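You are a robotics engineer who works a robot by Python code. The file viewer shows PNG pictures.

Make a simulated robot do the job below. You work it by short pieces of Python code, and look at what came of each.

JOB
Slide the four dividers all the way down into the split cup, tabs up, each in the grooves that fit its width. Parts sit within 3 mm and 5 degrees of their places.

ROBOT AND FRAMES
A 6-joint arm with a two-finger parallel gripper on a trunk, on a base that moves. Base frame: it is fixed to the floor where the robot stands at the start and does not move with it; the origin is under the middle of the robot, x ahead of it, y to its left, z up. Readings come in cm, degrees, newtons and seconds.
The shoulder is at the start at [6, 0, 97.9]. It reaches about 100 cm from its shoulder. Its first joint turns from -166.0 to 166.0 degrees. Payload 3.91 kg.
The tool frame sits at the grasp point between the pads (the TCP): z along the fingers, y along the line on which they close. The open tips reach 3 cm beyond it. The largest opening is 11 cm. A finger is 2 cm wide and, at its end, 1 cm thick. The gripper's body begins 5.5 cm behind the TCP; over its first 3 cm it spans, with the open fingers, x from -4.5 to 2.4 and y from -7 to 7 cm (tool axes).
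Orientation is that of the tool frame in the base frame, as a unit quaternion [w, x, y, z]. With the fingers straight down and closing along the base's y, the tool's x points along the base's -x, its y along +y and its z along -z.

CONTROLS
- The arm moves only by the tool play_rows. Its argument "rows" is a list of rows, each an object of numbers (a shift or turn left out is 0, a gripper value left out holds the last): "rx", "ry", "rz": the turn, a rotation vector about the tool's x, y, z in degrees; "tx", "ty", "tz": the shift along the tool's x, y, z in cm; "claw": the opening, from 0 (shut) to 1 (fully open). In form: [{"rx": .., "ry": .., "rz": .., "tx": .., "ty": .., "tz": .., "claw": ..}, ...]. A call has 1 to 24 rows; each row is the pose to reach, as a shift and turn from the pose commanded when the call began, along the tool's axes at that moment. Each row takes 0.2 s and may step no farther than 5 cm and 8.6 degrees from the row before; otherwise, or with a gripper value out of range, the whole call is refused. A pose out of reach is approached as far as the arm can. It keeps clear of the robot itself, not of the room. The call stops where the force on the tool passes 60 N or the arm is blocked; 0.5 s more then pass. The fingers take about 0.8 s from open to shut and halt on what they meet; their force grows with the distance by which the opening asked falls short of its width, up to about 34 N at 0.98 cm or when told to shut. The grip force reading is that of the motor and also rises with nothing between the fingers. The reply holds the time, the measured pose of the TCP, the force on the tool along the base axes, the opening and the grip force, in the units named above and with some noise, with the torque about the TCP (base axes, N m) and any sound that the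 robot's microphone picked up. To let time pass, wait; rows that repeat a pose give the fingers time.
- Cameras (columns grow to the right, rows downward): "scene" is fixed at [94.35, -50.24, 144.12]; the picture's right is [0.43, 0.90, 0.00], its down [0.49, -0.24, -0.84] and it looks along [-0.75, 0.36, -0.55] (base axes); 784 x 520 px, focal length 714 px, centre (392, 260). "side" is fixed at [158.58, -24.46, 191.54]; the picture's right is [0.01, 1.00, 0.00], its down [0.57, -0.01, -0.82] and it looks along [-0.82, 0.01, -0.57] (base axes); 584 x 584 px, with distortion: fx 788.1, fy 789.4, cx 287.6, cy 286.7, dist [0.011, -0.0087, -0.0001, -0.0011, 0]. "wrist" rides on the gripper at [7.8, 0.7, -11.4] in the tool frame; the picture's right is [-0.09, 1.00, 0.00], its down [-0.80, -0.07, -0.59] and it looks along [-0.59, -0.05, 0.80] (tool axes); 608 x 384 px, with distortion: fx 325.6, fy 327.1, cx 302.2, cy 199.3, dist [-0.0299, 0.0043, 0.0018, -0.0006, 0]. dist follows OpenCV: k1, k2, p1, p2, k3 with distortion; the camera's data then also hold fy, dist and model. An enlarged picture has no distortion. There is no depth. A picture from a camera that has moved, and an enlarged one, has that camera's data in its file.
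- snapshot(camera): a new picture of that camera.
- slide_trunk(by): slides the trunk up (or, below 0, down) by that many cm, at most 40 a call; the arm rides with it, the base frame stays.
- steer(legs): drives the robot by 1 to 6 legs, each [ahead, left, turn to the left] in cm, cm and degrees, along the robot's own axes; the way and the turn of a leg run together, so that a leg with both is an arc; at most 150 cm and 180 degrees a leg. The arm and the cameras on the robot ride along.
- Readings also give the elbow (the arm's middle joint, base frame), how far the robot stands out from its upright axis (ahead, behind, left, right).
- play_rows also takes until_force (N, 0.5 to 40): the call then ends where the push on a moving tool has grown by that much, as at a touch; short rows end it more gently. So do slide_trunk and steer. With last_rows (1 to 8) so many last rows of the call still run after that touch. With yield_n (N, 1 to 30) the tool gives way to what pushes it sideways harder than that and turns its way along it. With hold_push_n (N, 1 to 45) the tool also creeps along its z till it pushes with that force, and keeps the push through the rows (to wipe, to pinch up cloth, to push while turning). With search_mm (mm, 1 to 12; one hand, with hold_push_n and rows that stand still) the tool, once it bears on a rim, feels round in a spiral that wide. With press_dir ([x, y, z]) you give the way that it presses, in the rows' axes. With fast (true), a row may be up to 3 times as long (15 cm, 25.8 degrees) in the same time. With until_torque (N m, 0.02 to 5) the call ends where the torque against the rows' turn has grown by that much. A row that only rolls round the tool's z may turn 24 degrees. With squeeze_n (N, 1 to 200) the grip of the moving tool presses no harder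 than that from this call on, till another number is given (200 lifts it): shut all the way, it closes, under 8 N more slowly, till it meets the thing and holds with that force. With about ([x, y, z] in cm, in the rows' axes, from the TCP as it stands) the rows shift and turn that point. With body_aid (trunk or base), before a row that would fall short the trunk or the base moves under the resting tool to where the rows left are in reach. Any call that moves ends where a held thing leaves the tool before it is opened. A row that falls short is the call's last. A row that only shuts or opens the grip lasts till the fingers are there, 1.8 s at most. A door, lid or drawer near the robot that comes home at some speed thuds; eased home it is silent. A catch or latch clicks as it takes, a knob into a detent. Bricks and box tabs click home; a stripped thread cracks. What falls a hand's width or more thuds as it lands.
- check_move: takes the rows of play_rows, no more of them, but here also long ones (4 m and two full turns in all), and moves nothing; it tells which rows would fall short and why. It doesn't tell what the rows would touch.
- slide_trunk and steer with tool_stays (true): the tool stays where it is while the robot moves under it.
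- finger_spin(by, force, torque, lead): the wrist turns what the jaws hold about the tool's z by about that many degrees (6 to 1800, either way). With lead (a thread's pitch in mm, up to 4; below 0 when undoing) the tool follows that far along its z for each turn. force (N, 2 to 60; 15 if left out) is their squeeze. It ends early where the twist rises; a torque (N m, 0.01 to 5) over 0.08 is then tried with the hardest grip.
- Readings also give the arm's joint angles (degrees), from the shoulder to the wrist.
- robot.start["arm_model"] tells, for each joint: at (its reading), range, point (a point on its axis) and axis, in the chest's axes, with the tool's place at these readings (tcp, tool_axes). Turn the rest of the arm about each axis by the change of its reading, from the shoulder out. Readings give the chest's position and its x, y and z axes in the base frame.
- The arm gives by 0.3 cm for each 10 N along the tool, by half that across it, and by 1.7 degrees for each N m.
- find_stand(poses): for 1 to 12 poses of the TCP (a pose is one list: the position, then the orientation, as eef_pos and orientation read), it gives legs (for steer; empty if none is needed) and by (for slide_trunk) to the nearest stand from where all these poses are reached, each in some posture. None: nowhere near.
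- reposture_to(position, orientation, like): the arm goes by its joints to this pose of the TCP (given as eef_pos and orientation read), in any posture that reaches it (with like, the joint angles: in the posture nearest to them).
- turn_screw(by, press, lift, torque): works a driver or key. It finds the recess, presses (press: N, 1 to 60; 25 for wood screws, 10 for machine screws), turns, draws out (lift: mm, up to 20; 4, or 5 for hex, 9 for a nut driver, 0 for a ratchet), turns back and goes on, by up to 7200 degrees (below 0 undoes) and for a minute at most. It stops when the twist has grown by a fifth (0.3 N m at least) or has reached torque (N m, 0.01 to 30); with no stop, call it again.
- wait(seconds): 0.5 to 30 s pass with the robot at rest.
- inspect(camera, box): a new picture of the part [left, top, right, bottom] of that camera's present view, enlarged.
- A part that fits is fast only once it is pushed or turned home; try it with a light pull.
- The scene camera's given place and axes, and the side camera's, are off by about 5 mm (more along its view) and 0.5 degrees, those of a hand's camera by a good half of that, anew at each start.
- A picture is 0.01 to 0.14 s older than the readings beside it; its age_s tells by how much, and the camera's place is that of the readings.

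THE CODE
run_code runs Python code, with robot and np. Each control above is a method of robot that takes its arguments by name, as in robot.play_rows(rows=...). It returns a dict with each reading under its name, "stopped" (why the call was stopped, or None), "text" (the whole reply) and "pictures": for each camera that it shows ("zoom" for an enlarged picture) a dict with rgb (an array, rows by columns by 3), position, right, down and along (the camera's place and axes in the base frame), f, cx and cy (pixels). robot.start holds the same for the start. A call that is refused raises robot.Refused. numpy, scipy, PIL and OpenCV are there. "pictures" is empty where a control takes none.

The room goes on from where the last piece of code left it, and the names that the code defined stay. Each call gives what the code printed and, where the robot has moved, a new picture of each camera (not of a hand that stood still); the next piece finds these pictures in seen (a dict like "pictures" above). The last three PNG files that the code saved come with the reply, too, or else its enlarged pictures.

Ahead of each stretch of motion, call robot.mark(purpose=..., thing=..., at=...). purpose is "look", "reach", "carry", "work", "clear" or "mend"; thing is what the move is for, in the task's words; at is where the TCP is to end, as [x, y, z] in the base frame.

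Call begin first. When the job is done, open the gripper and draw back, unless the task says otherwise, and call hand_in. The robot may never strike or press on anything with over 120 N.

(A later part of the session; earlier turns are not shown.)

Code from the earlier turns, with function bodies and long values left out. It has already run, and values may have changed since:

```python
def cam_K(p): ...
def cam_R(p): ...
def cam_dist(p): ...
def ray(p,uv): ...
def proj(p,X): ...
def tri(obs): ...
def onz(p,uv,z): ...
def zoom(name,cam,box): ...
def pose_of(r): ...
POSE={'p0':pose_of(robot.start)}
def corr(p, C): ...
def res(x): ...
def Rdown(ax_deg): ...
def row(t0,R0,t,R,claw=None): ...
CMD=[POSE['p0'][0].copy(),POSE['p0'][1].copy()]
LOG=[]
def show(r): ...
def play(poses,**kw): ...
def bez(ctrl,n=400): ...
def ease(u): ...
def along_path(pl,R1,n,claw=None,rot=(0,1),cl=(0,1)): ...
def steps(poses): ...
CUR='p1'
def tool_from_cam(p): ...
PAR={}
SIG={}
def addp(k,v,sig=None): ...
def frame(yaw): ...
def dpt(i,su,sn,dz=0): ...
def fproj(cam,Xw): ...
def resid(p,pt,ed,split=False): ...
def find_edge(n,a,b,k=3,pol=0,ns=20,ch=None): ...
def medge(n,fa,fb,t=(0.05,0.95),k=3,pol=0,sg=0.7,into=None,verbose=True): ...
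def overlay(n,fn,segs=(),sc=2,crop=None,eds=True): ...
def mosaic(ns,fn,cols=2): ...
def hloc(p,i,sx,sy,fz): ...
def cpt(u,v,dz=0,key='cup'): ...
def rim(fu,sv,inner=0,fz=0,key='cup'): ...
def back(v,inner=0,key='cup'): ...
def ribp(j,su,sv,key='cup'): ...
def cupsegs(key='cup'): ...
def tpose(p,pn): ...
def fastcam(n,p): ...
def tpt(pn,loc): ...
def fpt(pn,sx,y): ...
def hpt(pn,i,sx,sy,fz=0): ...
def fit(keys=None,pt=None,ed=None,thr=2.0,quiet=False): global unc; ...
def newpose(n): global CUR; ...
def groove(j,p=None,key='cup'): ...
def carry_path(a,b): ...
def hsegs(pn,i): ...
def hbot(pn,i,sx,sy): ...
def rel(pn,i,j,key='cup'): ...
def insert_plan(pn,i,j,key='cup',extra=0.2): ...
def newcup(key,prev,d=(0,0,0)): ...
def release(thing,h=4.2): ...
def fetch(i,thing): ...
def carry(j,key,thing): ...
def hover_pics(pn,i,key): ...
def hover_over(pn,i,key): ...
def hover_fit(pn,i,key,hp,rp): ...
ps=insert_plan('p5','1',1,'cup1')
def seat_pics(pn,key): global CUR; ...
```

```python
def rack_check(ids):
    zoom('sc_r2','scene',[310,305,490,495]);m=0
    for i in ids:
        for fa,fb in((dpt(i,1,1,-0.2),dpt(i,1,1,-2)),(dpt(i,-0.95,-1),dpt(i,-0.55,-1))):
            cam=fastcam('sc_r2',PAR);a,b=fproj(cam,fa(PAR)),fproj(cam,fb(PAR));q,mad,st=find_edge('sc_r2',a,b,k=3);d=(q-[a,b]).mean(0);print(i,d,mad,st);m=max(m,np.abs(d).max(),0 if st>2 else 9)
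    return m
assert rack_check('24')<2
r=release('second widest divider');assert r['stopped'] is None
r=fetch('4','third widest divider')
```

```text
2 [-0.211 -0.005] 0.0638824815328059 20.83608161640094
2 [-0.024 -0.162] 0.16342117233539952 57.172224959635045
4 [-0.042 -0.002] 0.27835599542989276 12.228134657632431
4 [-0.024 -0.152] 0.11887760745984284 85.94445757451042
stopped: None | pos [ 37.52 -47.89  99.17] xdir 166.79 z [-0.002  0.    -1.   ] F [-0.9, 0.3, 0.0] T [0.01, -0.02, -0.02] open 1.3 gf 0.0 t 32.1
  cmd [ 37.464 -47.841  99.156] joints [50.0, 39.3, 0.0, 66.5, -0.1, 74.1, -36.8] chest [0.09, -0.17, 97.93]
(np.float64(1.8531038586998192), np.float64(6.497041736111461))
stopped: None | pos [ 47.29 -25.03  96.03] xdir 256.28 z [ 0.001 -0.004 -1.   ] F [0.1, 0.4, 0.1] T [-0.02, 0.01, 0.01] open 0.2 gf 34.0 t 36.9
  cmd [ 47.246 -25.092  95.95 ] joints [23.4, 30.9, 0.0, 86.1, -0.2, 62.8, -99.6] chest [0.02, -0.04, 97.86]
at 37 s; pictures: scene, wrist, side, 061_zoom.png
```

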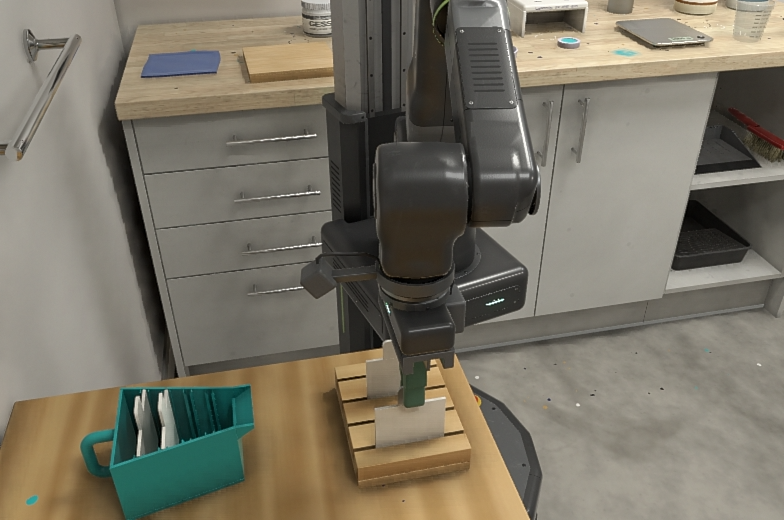

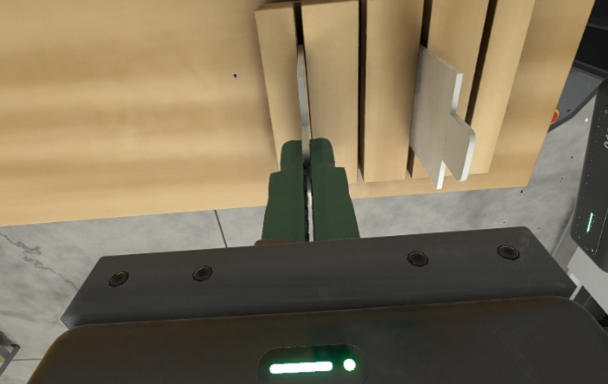

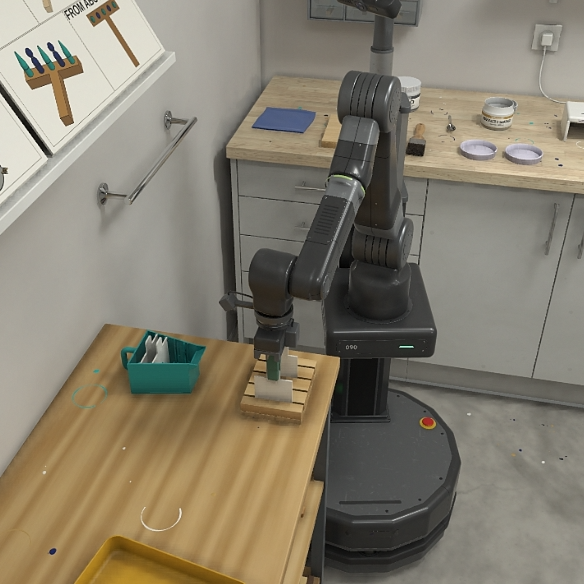

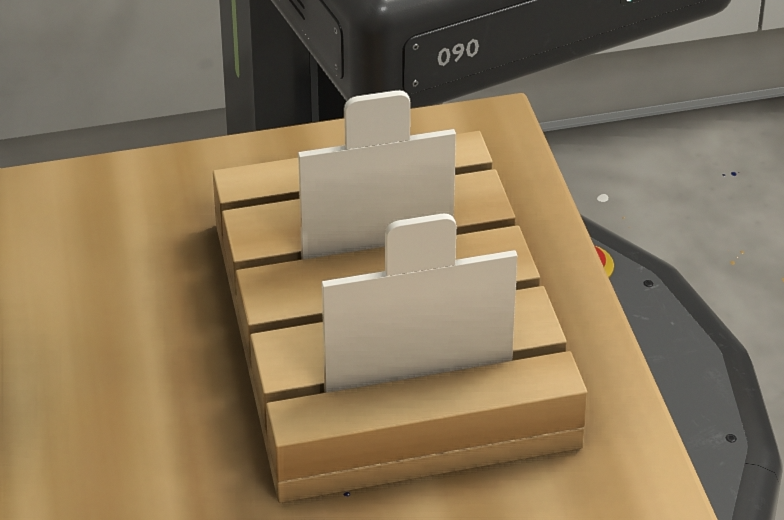

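```python
def carry(j,key,thing):
    g=groove(j,key=key);U,N,_=frame(PAR[key][3])
    hov=g+[0,0,12.6]-0.14*U
    ps=along_path(carry_path(CMD[0],hov),Rdown(PAR[key][3]+90),19,rot=(0.27,0.95));print(steps(ps))
    robot.mark(purpose='carry',thing=thing,at=[float(hov[0]),float(hov[1]),95.1])
    return play(ps)
newcup('cup2','cup1',(0,0,0.1))
r=carry(2,'cup2','third widest divider')
```

```text
(np.float64(2.1066568113976176), np.float64(8.027043977331585))
stopped: None | pos [ 37.84 -45.66 104.13] xdir 166.90 z [-0.002 -0.002 -1.   ] F [0.5, 0.6, -0.4] T [0.0, 0.01, -0.01] open 0.2 gf 34.0 t 41.1
  cmd [ 37.886 -45.662 104.165] joints [48.4, 35.1, 0.0, 64.9, -0.1, 79.9, -35.2] chest [0.12, -0.21, 97.98]
at 41 s; pictures: scene, wrist, side
```

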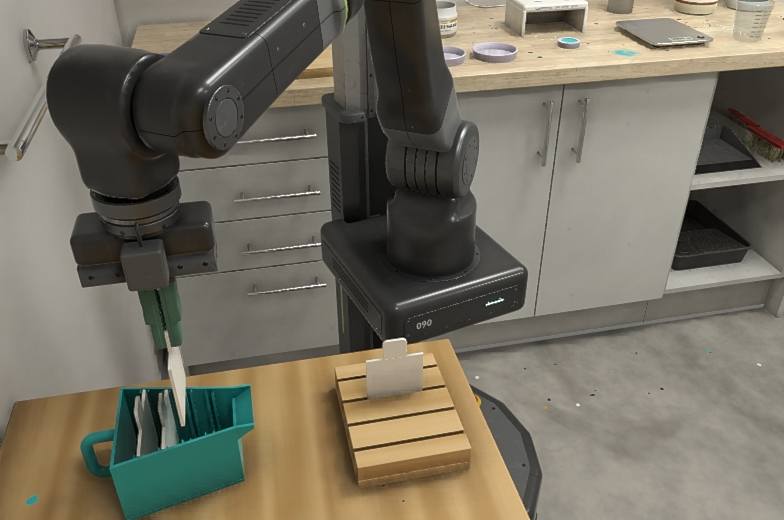

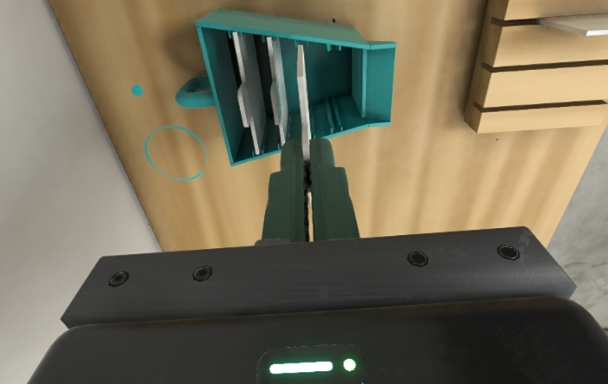

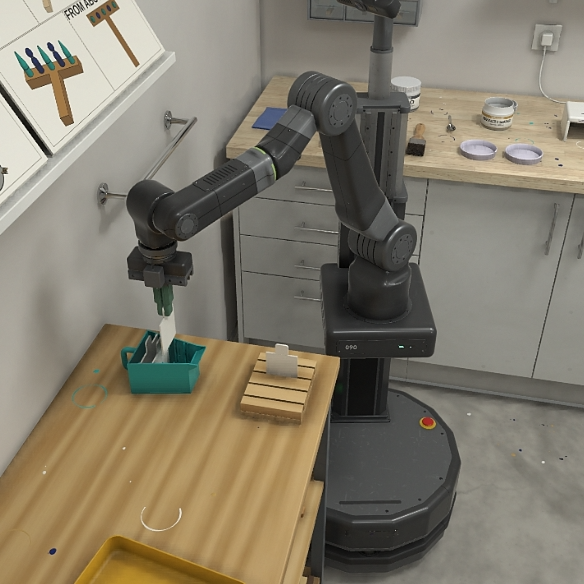

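```python
hover_pics('p7','4','cup2');hover_over('p7','4','cup2')
```

```text
p7 [ 37.886 -45.662 104.165] cam reading vs cmd [-0.042 -0.045  0.032] [ 0.067  0.095 -0.008]
at 41 s; pictures: o1.png, o2.png, o3.png
```

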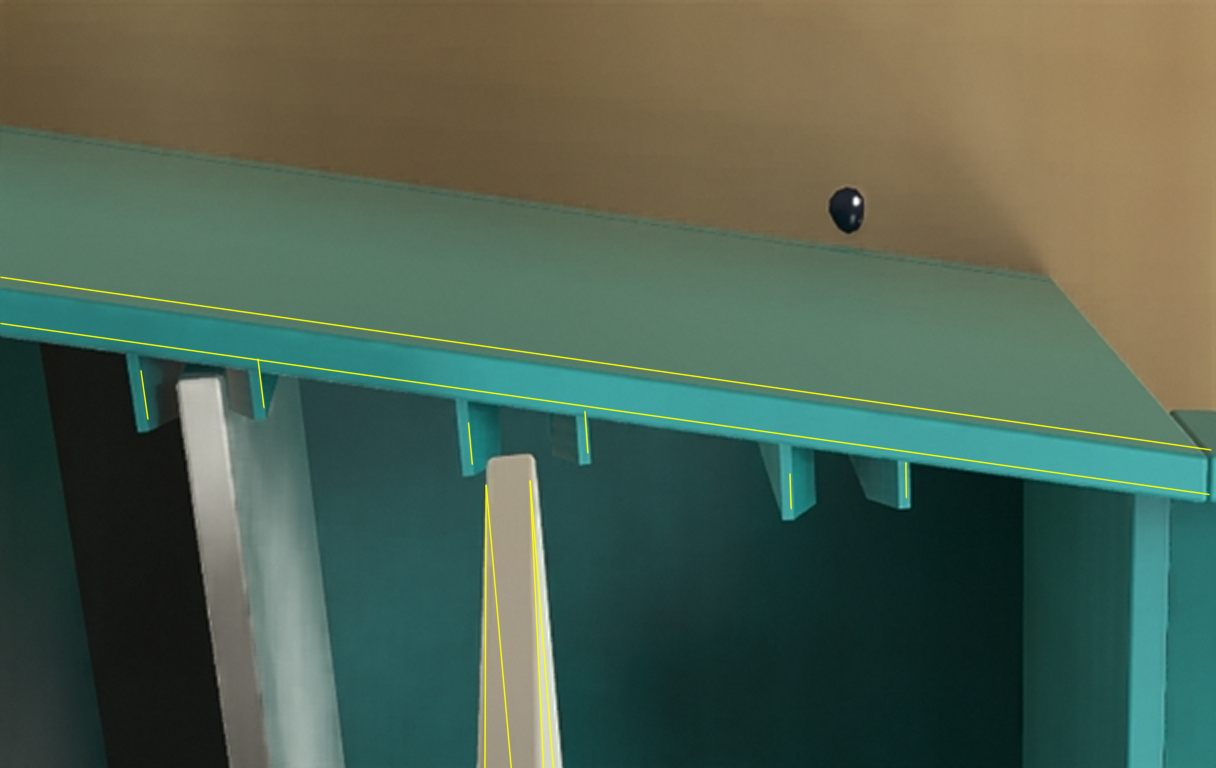

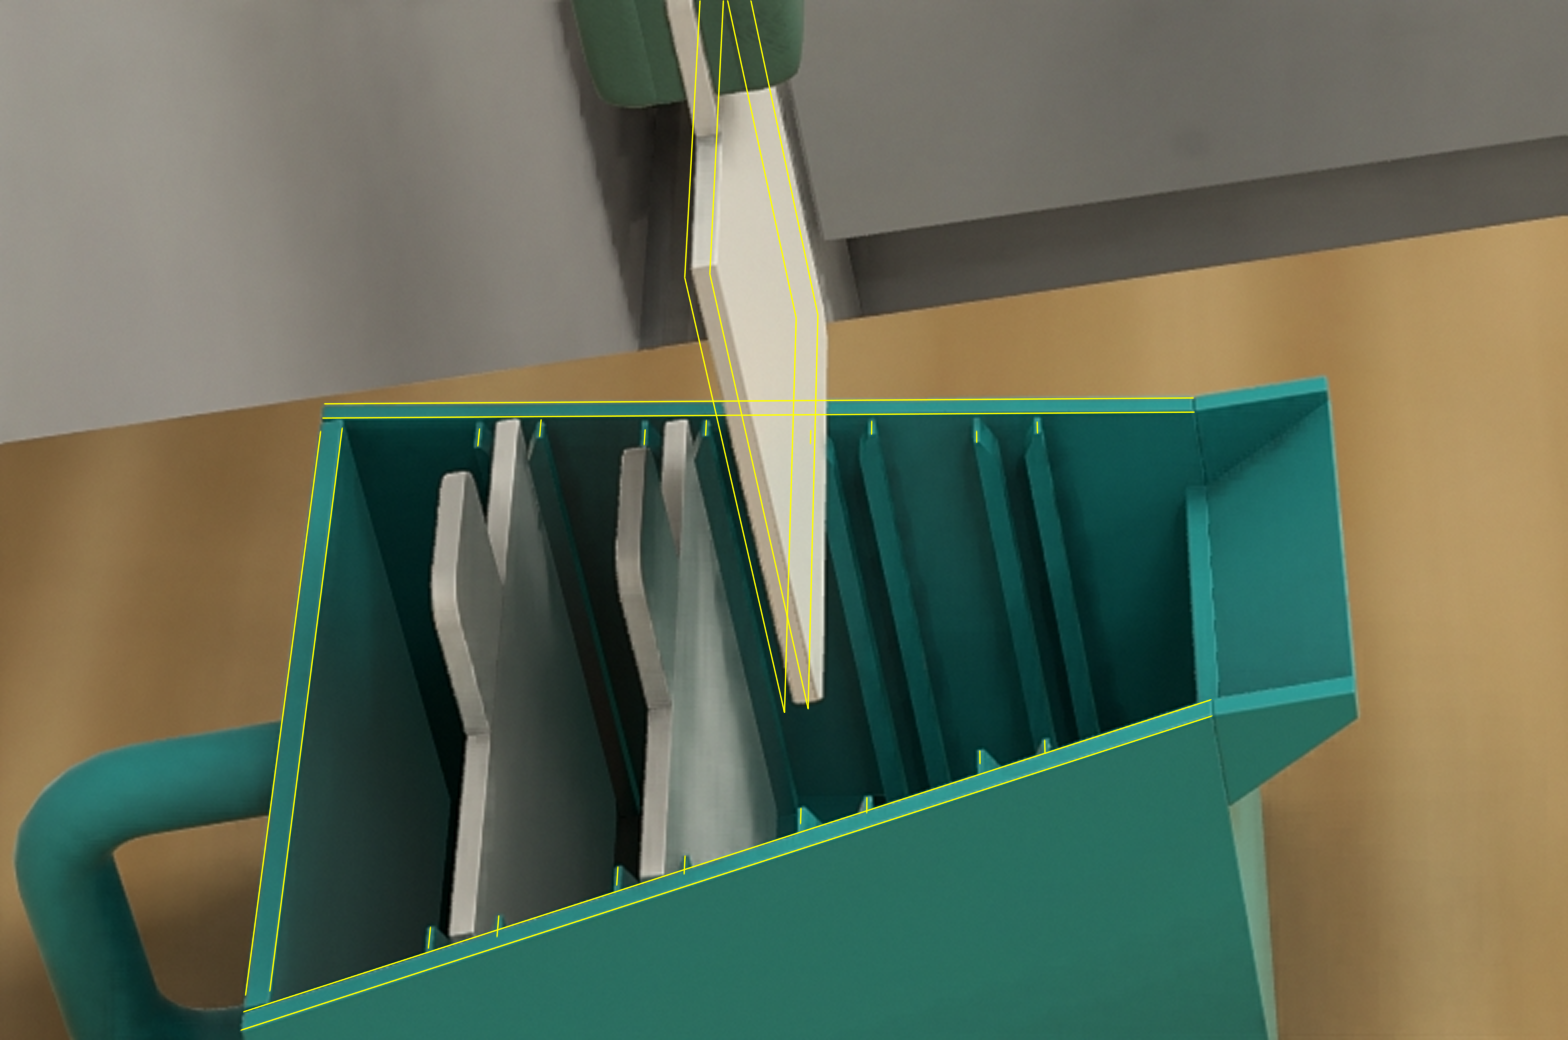

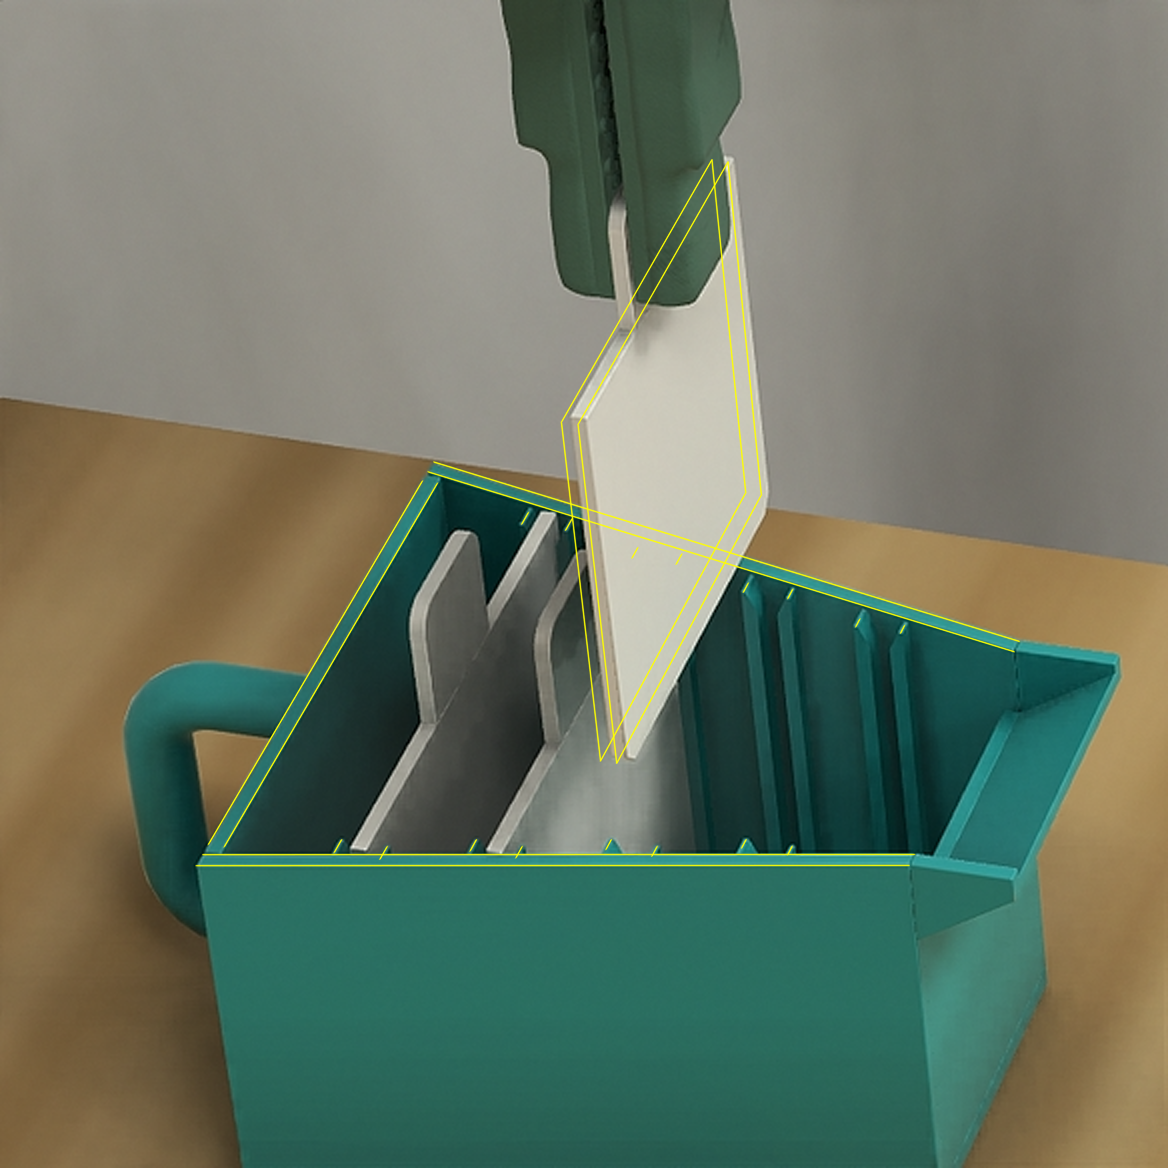

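```python
hover_fit('p7','4','cup2',
 [('w',1,-1,1,(488,457)),('w',1,1,1,(532,453)),
  ('sc',-1,-1,0,(692,268)),('sc',-1,1,0,(717,265)),('sc',-1,-1,1,(794,704)),('sc',-1,1,1,(817,701)),('sd',-1,-1,0,(571,416)),('sd',-1,1,0,(587,418))],
 [('w',1,-1,-1,(142,432)),('w',1,1,-1,(259,419)),('w',2,-1,-1,(468,475)),('w',2,1,-1,(585,464)),('w',3,-1,-1,(788,519)),('w',3,1,-1,(904,508)),
  ('sc',0,-1,1,(431,927)),('sc',1,-1,1,(619,867)),('sc',3,-1,1,(981,750)),('sc',3,1,1,(1047,739)),('sc',0,-1,-1,(479,446)),('sc',3,-1,-1,(978,443))])
```

```text
cost 3.103521577805283 n 56
cost 6.364301526200307 n 76
  ep7 [-0.037  0.043 -0.091  0.021 -0.     0.002] +- [0.028 0.022 0.058 0.102 0.114 0.096]
  h4 [ 0.14   0.03   3.578 -0.122 -0.203 -0.246] +- [0.027 0.017 0.063 0.139 0.232 0.132]
  cup2 [ 36.368 -52.204  91.566  76.919] +- [0.012 0.008 0.005 0.077]
[[-0.078 -3.813  1.519  0.009  0.012  0.036]
 [-0.068 -0.161  1.532  0.01   0.012  0.025]
 [-0.058  3.491  1.544  0.015  0.012  0.017]
 [-0.087 -0.187  8.93   0.014  0.021  0.025]]
at 41 s; pictures: none, as the robot has not moved
```

```python
ps=insert_plan('p7','4',2,'cup2')
robot.mark(purpose='work',thing='third widest divider',at=ps[-1][0].tolist())
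r=play(ps,until_force=6)
seat_pics('p8','cup2')
```

```text
off [-0.078 -0.174  5.231] dyaw -0.15583714163011994 depth 9.130139773077314
stopped: None | pos [ 38.15 -45.76  95.26] xdir 166.90 z [-0.002 -0.004 -1.   ] F [-0.3, -0.4, 4.0] T [0.0, 0.13, 0.02] open 0.2 gf 34.3 t 45.5
  cmd [ 38.073 -45.626  95.035] joints [48.1, 40.1, 0.0, 72.0, -0.3, 67.8, -34.9] chest [0.1, -0.19, 97.99]
at 46 s; pictures: scene, wrist, side, o2.png, o1.png
```

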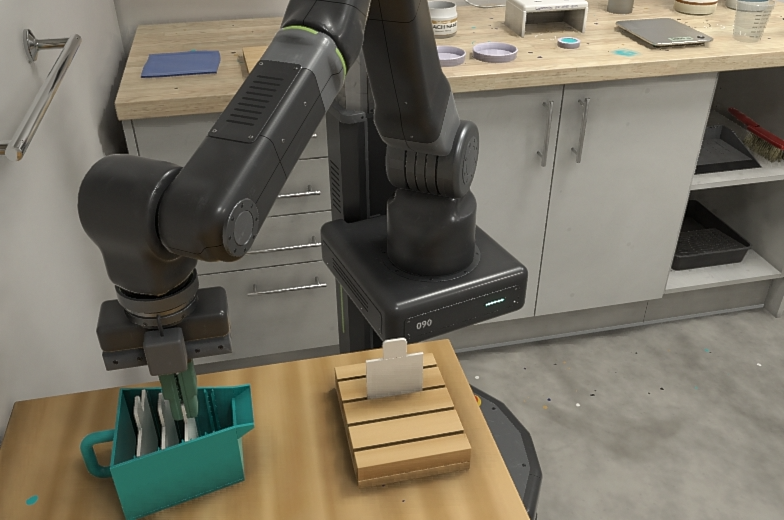

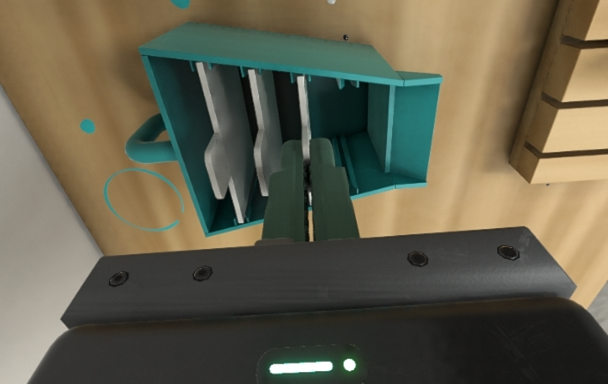

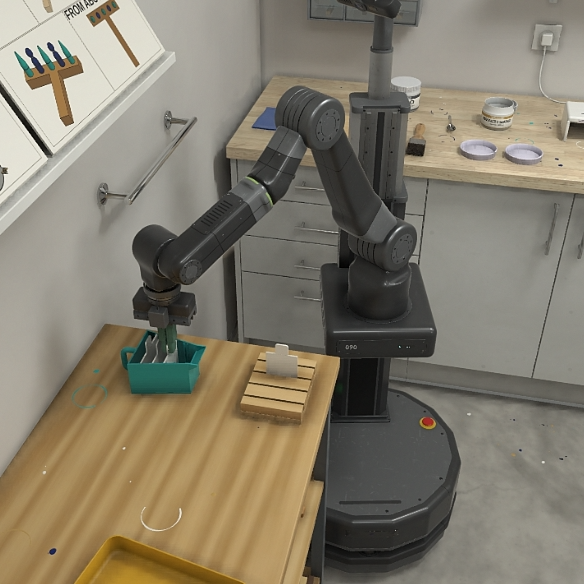

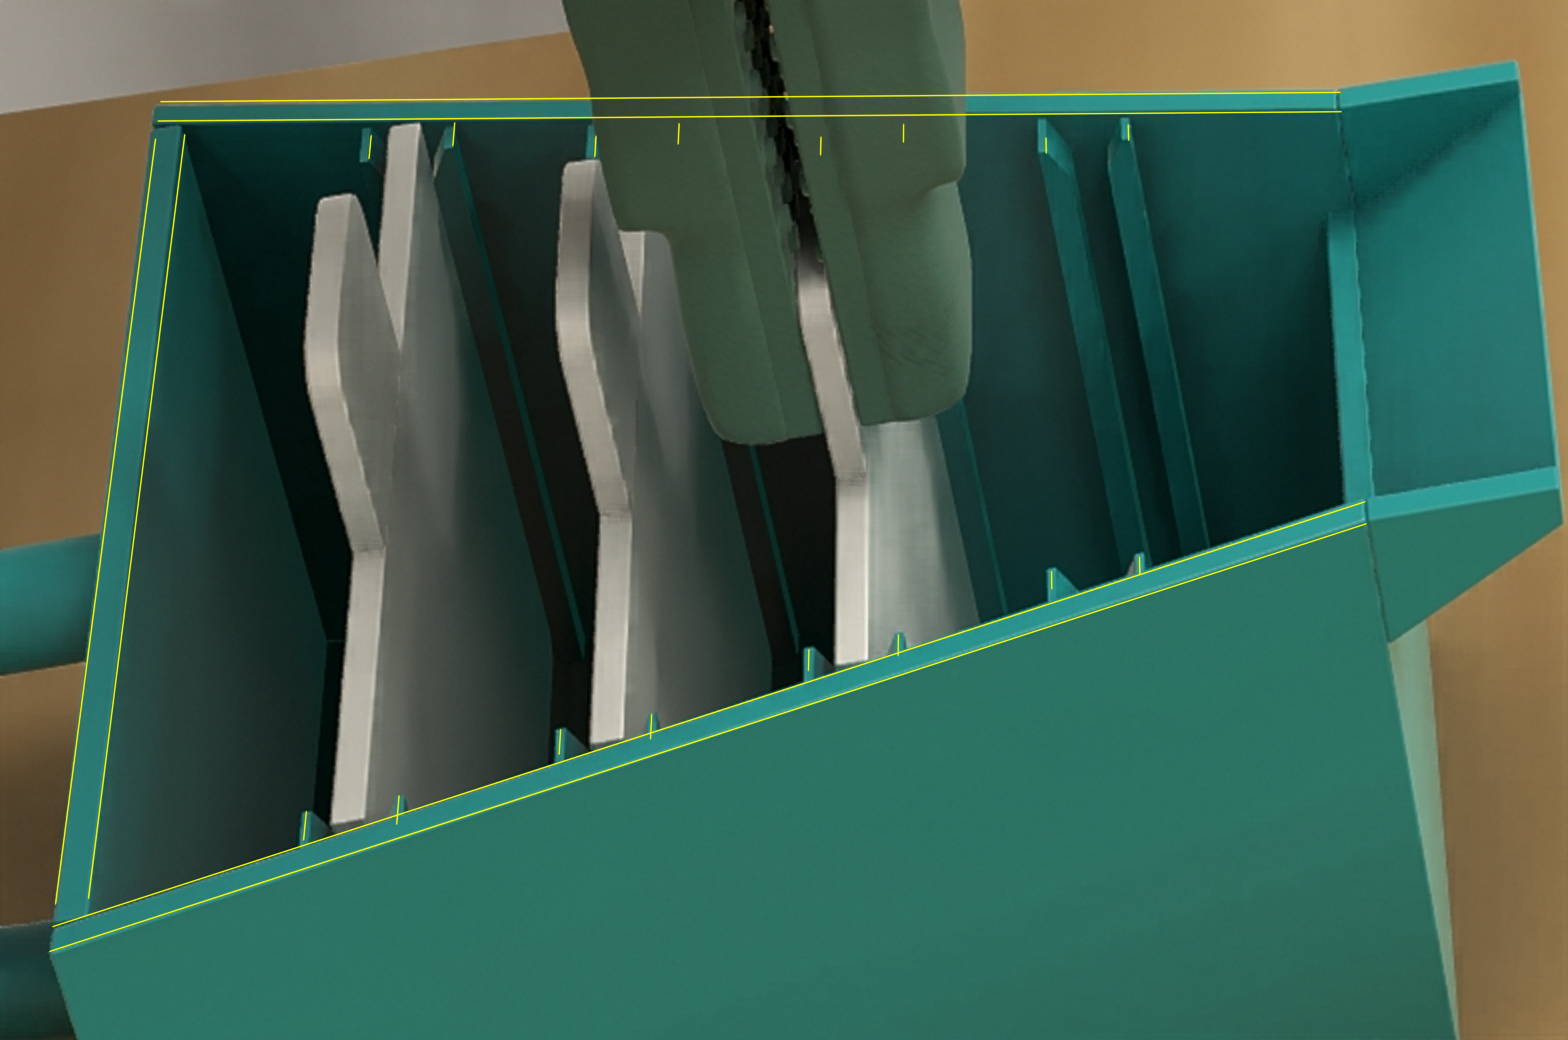

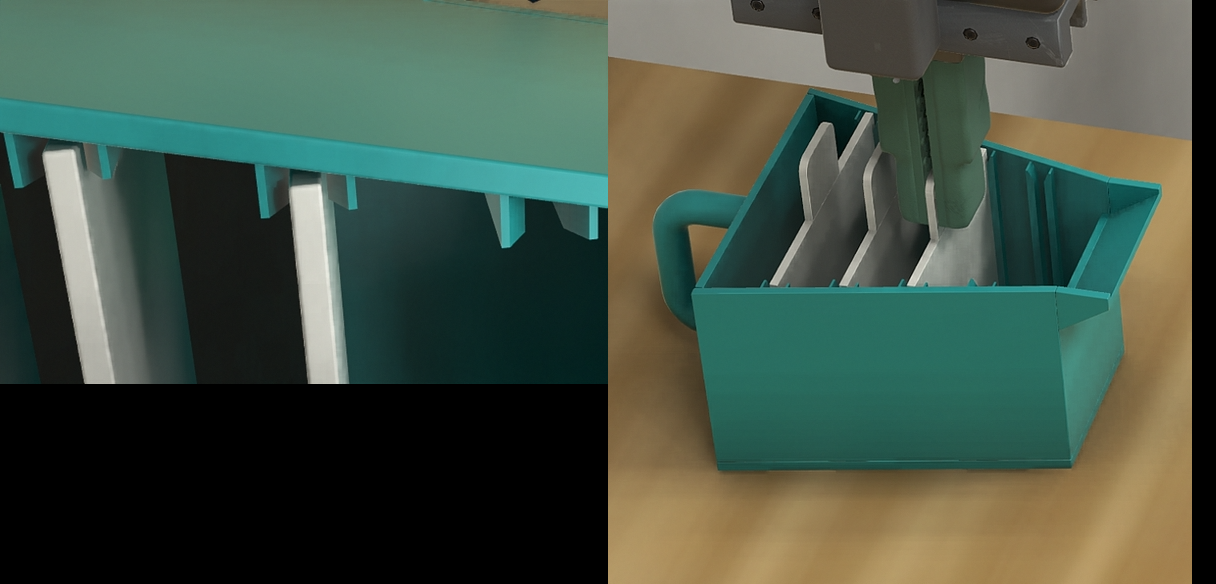

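```python
assert rack_check('2')<2
r=release('third widest divider');assert r['stopped'] is None
r=fetch('2','narrowest divider')
```

```text
2 [-0.197 -0.005] 0.06723725138412984 18.400986907061075
2 [-0.024 -0.162] 0.16342117233539952 57.18181796709939
stopped: None | pos [ 38.12 -45.91  99.35] xdir 166.79 z [-0.002 -0.002 -1.   ] F [-0.6, 0.1, -0.1] T [0.01, 0.0, 0.0] open 1.26 gf 0.1 t 47.8
  cmd [ 38.073 -45.626  99.235] joints [48.2, 37.6, 0.0, 68.9, -0.2, 73.5, -35.0] chest [0.11, -0.2, 97.97]
(np.float64(1.7017682698467287), np.float64(6.509375766239553))
stopped: None | pos [ 40.29 -23.51  95.92] xdir 256.35 z [-0.004  0.005 -1.   ] F [0.2, -0.4, -0.3] T [0.02, 0.04, -0.02] open 0.19 gf 34.3 t 52.6
  cmd [ 40.283 -23.428  95.95 ] joints [25.4, 23.7, 0.0, 97.1, 0.1, 59.4, -101.8] chest [0.09, -0.08, 97.98]
at 53 s; pictures: scene, wrist, side, 076_zoom.png
```

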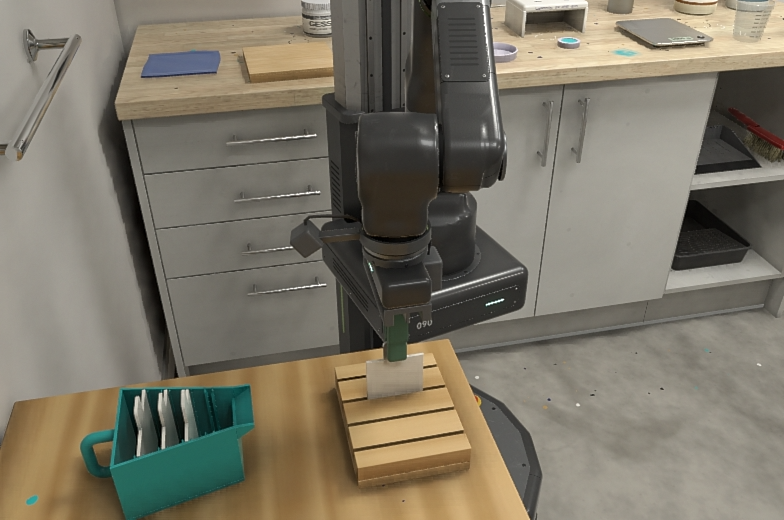

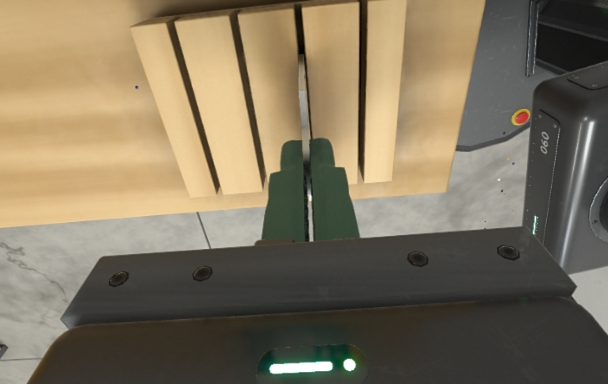

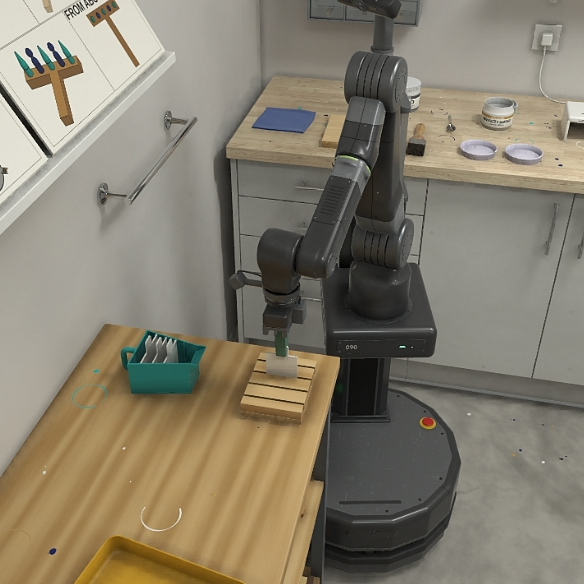

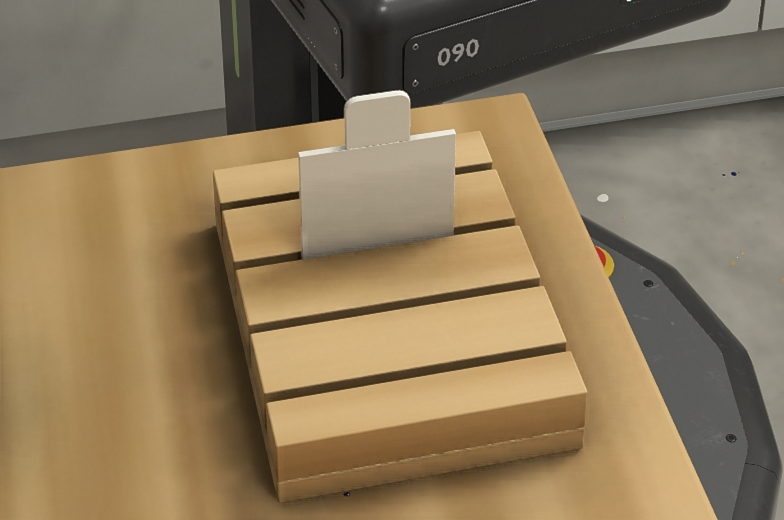

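```python
newcup('cup3','cup2',(-0.02,0.03,0.25))
r=carry(3,'cup3','narrowest divider')
```

```text
(np.float64(1.9776432669135227), np.float64(7.996425311727819))
stopped: None | pos [ 38.33 -43.57 104.25] xdir 167.03 z [-0.002  0.    -1.   ] F [-0.1, -1.1, -0.3] T [0.02, 0.02, 0.0] open 0.19 gf 33.4 t 56.9
  cmd [ 38.373 -43.532 104.166] joints [46.5, 33.2, 0.0, 67.8, 0.0, 79.0, -33.5] chest [0.05, -0.28, 97.94]
at 57 s; pictures: scene, wrist, side
```

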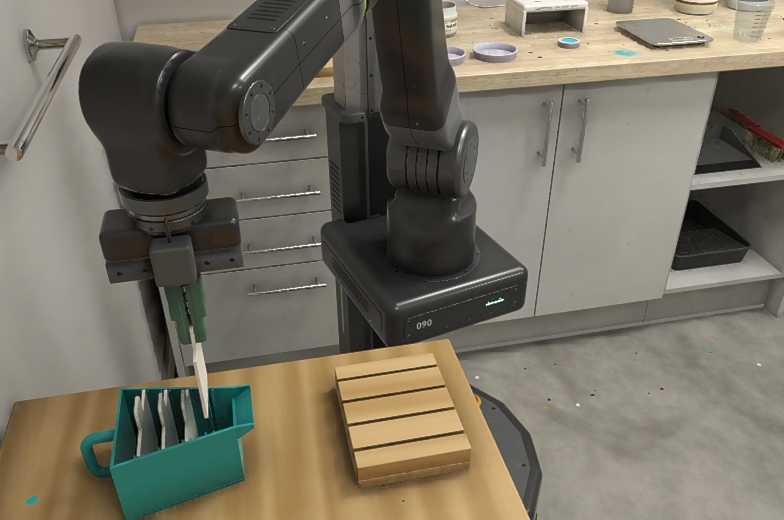

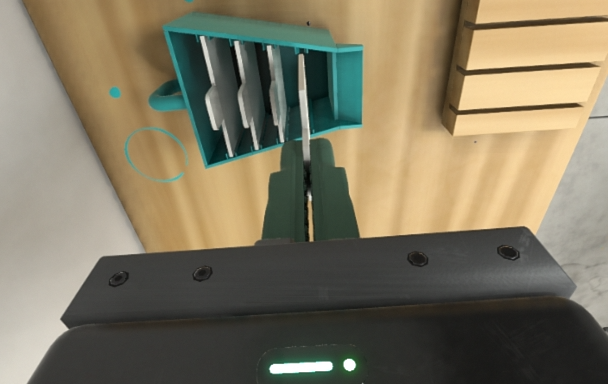

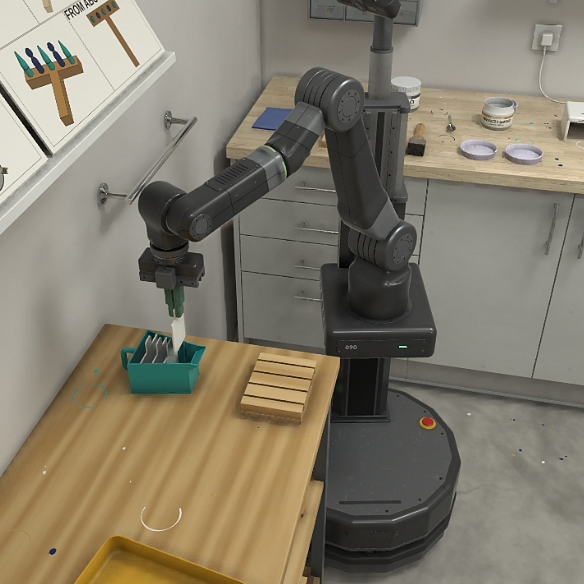

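```python
hover_pics('p9','2','cup3');zoom('wp9','wrist',[250,22,370,98]);hover_over('p9','2','cup3')
```

```text
p9 [ 38.373 -43.532 104.166] cam reading vs cmd [-0.033 -0.046  0.101] [-0.029  0.087  0.333]
at 57 s; pictures: o1.png, o2.png, o3.png
```

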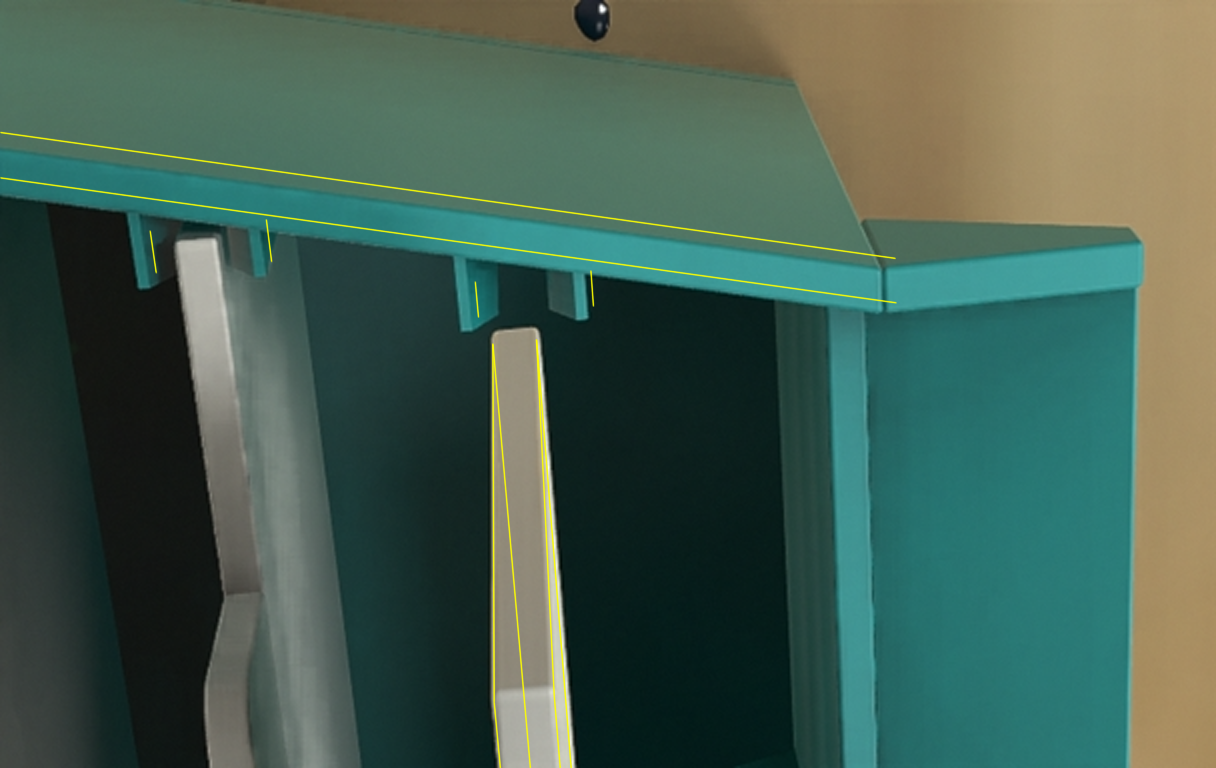

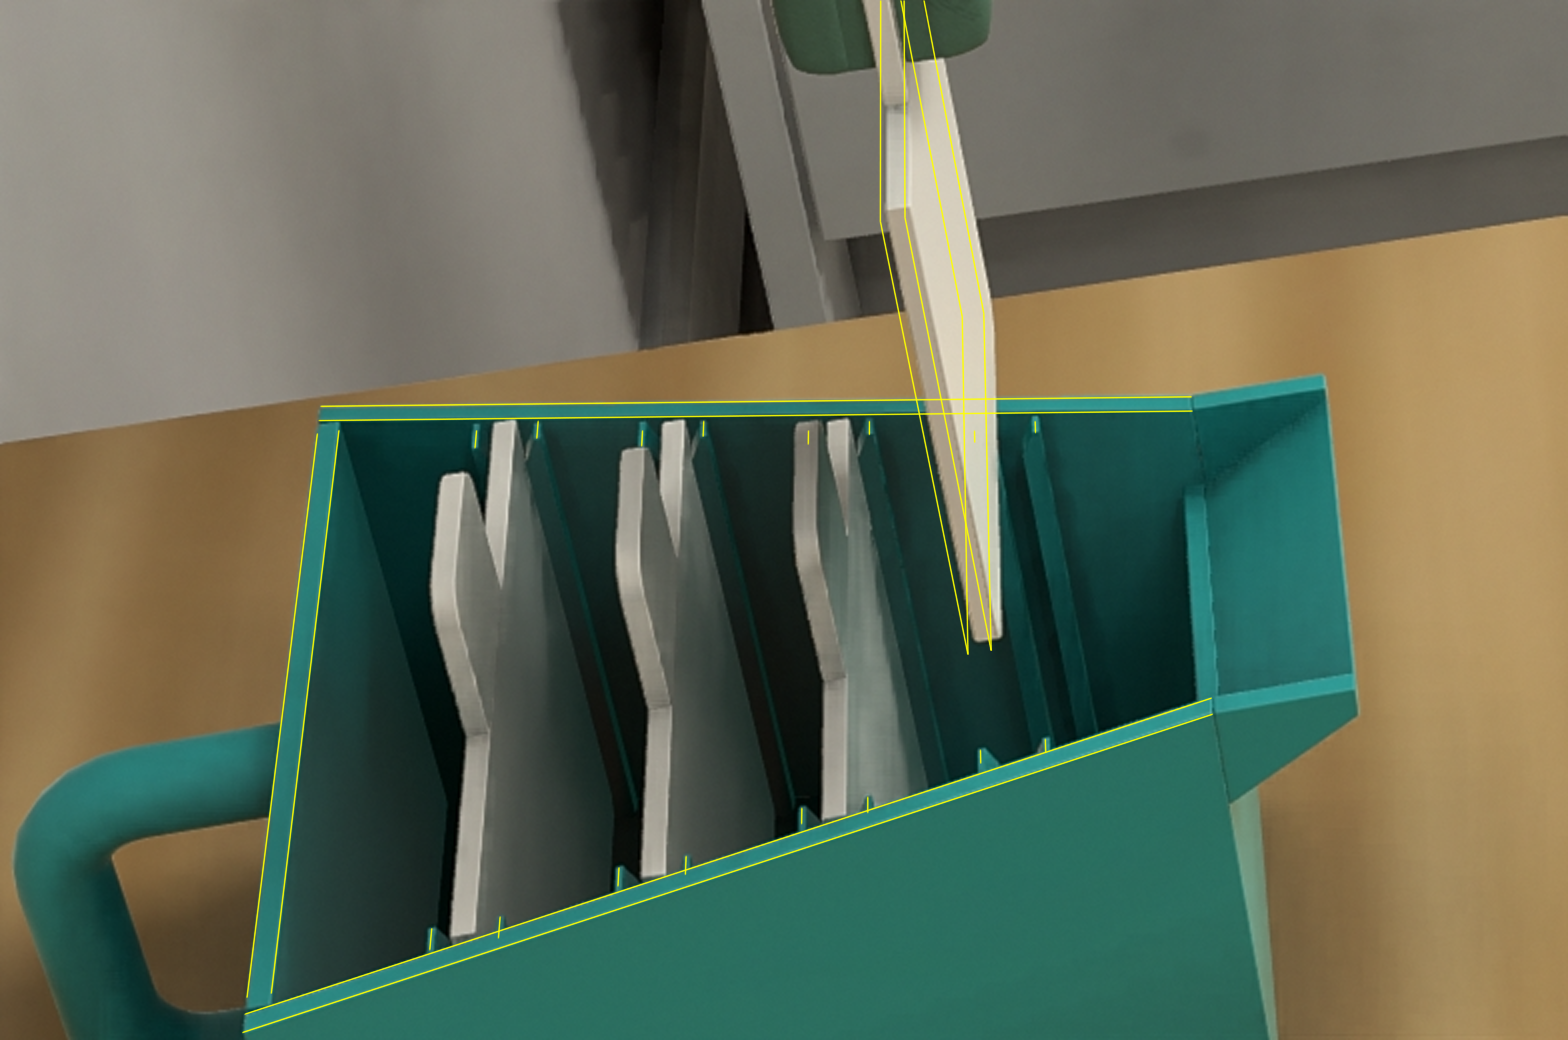

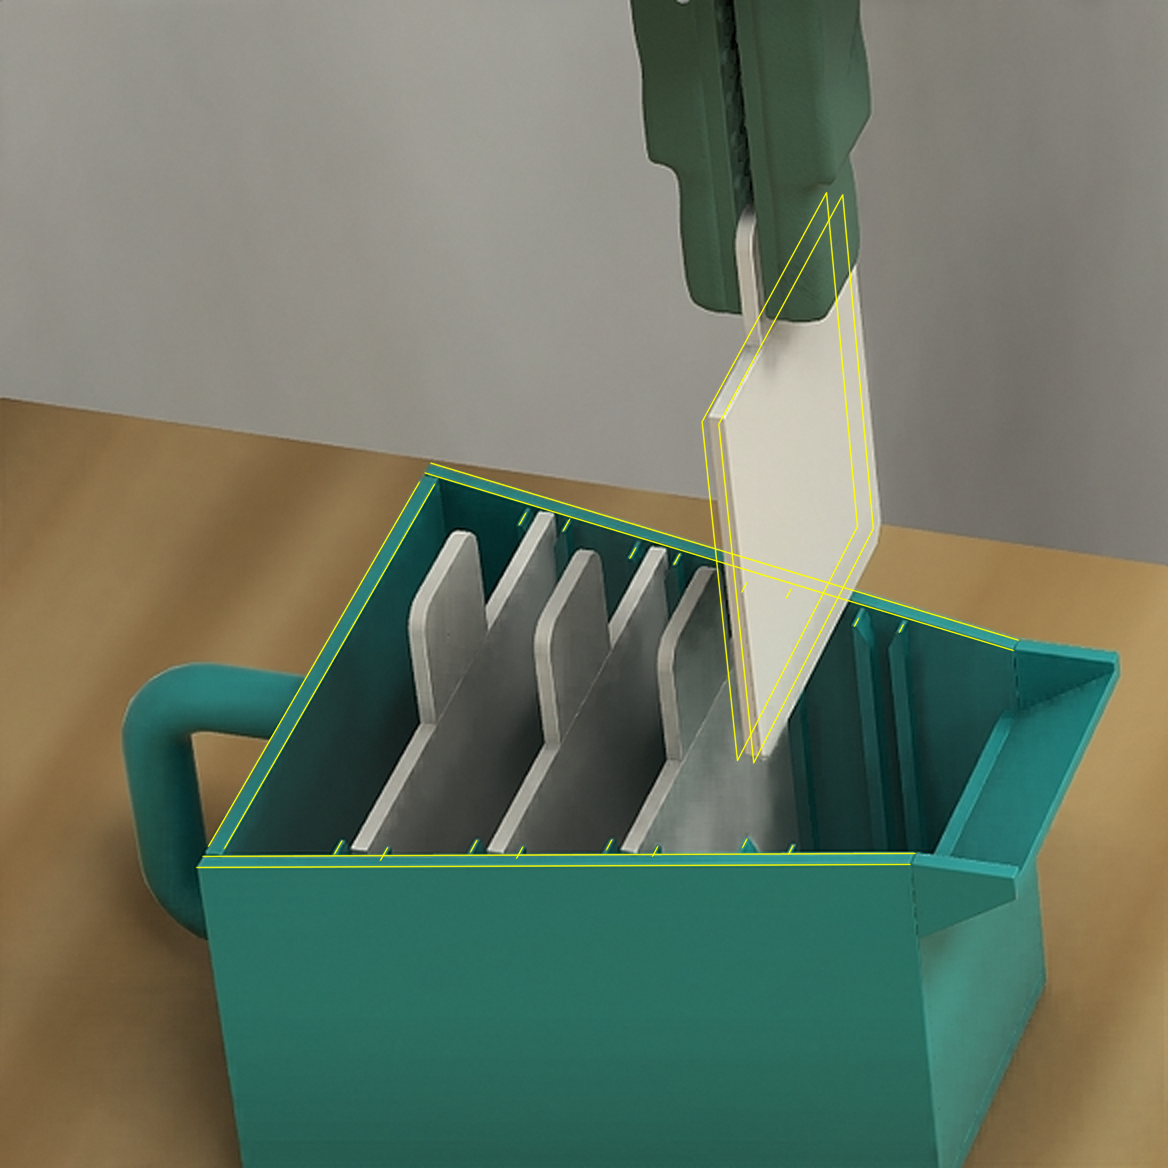

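```python
hover_fit('p9','2','cup3',
 [('w',1,-1,1,(493,331)),('w',1,1,1,(537,326)),('w',1,-1,0,(492,691)),('w',1,1,0,(553,685)),
  ('sc',-1,-1,0,(886,210)),('sc',-1,1,0,(911,207)),('sc',-1,-1,1,(975,642)),('sc',-1,1,1,(998,639)),('sd',-1,-1,0,(709,416)),('sd',-1,1,0,(726,418))],
 [('w',2,-1,-1,(144,289)),('w',2,1,-1,(260,277)),('w',3,-1,-1,(466,331)),('w',3,1,-1,(582,320)),
  ('sc',0,-1,1,(432,928)),('sc',1,-1,1,(620,867)),('sc',3,-1,1,(982,748)),('sc',3,1,1,(1047,738)),('sc',0,-1,-1,(475,448)),('sc',3,1,-1,(1035,433))])
```

```text
cost 2.0416826964741515 n 56
cost 6.420905468784216 n 76
  ep9 [-0.056  0.095 -0.025  0.036  0.052 -0.042] +- [0.029 0.019 0.075 0.088 0.106 0.107]
  h2 [0.03  0.012 3.536 0.011 0.133 0.059] +- [0.022 0.009 0.072 0.073 0.093 0.142]
  cup3 [ 36.404 -52.229  91.568  77.317] +- [0.012 0.009 0.005 0.082]
[[-0.035 -3.29   1.65   0.01   0.011  0.023]
 [-0.048 -0.122  1.639  0.01   0.011  0.018]
 [-0.062  3.046  1.628  0.014  0.011  0.016]
 [-0.05  -0.097  9.037  0.012  0.015  0.018]]
at 57 s; pictures: none, as the robot has not moved
```

```python
ps=insert_plan('p9','2',3,'cup3')
robot.mark(purpose='work',thing='narrowest divider',at=ps[-1][0].tolist())
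r=play(ps,until_force=6)
seat_pics('p10','cup3')
```

```text
off [-0.049 -0.11   5.338] dyaw 0.24852732459477023 depth 9.237408667935465
stopped: None | pos [ 38.65 -43.51  95.2 ] xdir 167.60 z [-0.002  0.004 -1.   ] F [-1.1, 0.9, 5.6] T [0.06, -0.04, 0.05] open 0.19 gf 33.9 t 61.3
  cmd [ 38.491 -43.508  94.929] joints [46.4, 38.5, 0.0, 74.9, 0.2, 66.6, -34.0] chest [0.04, -0.26, 97.95]
at 61 s; pictures: scene, wrist, side, o2.png, o1.png
```

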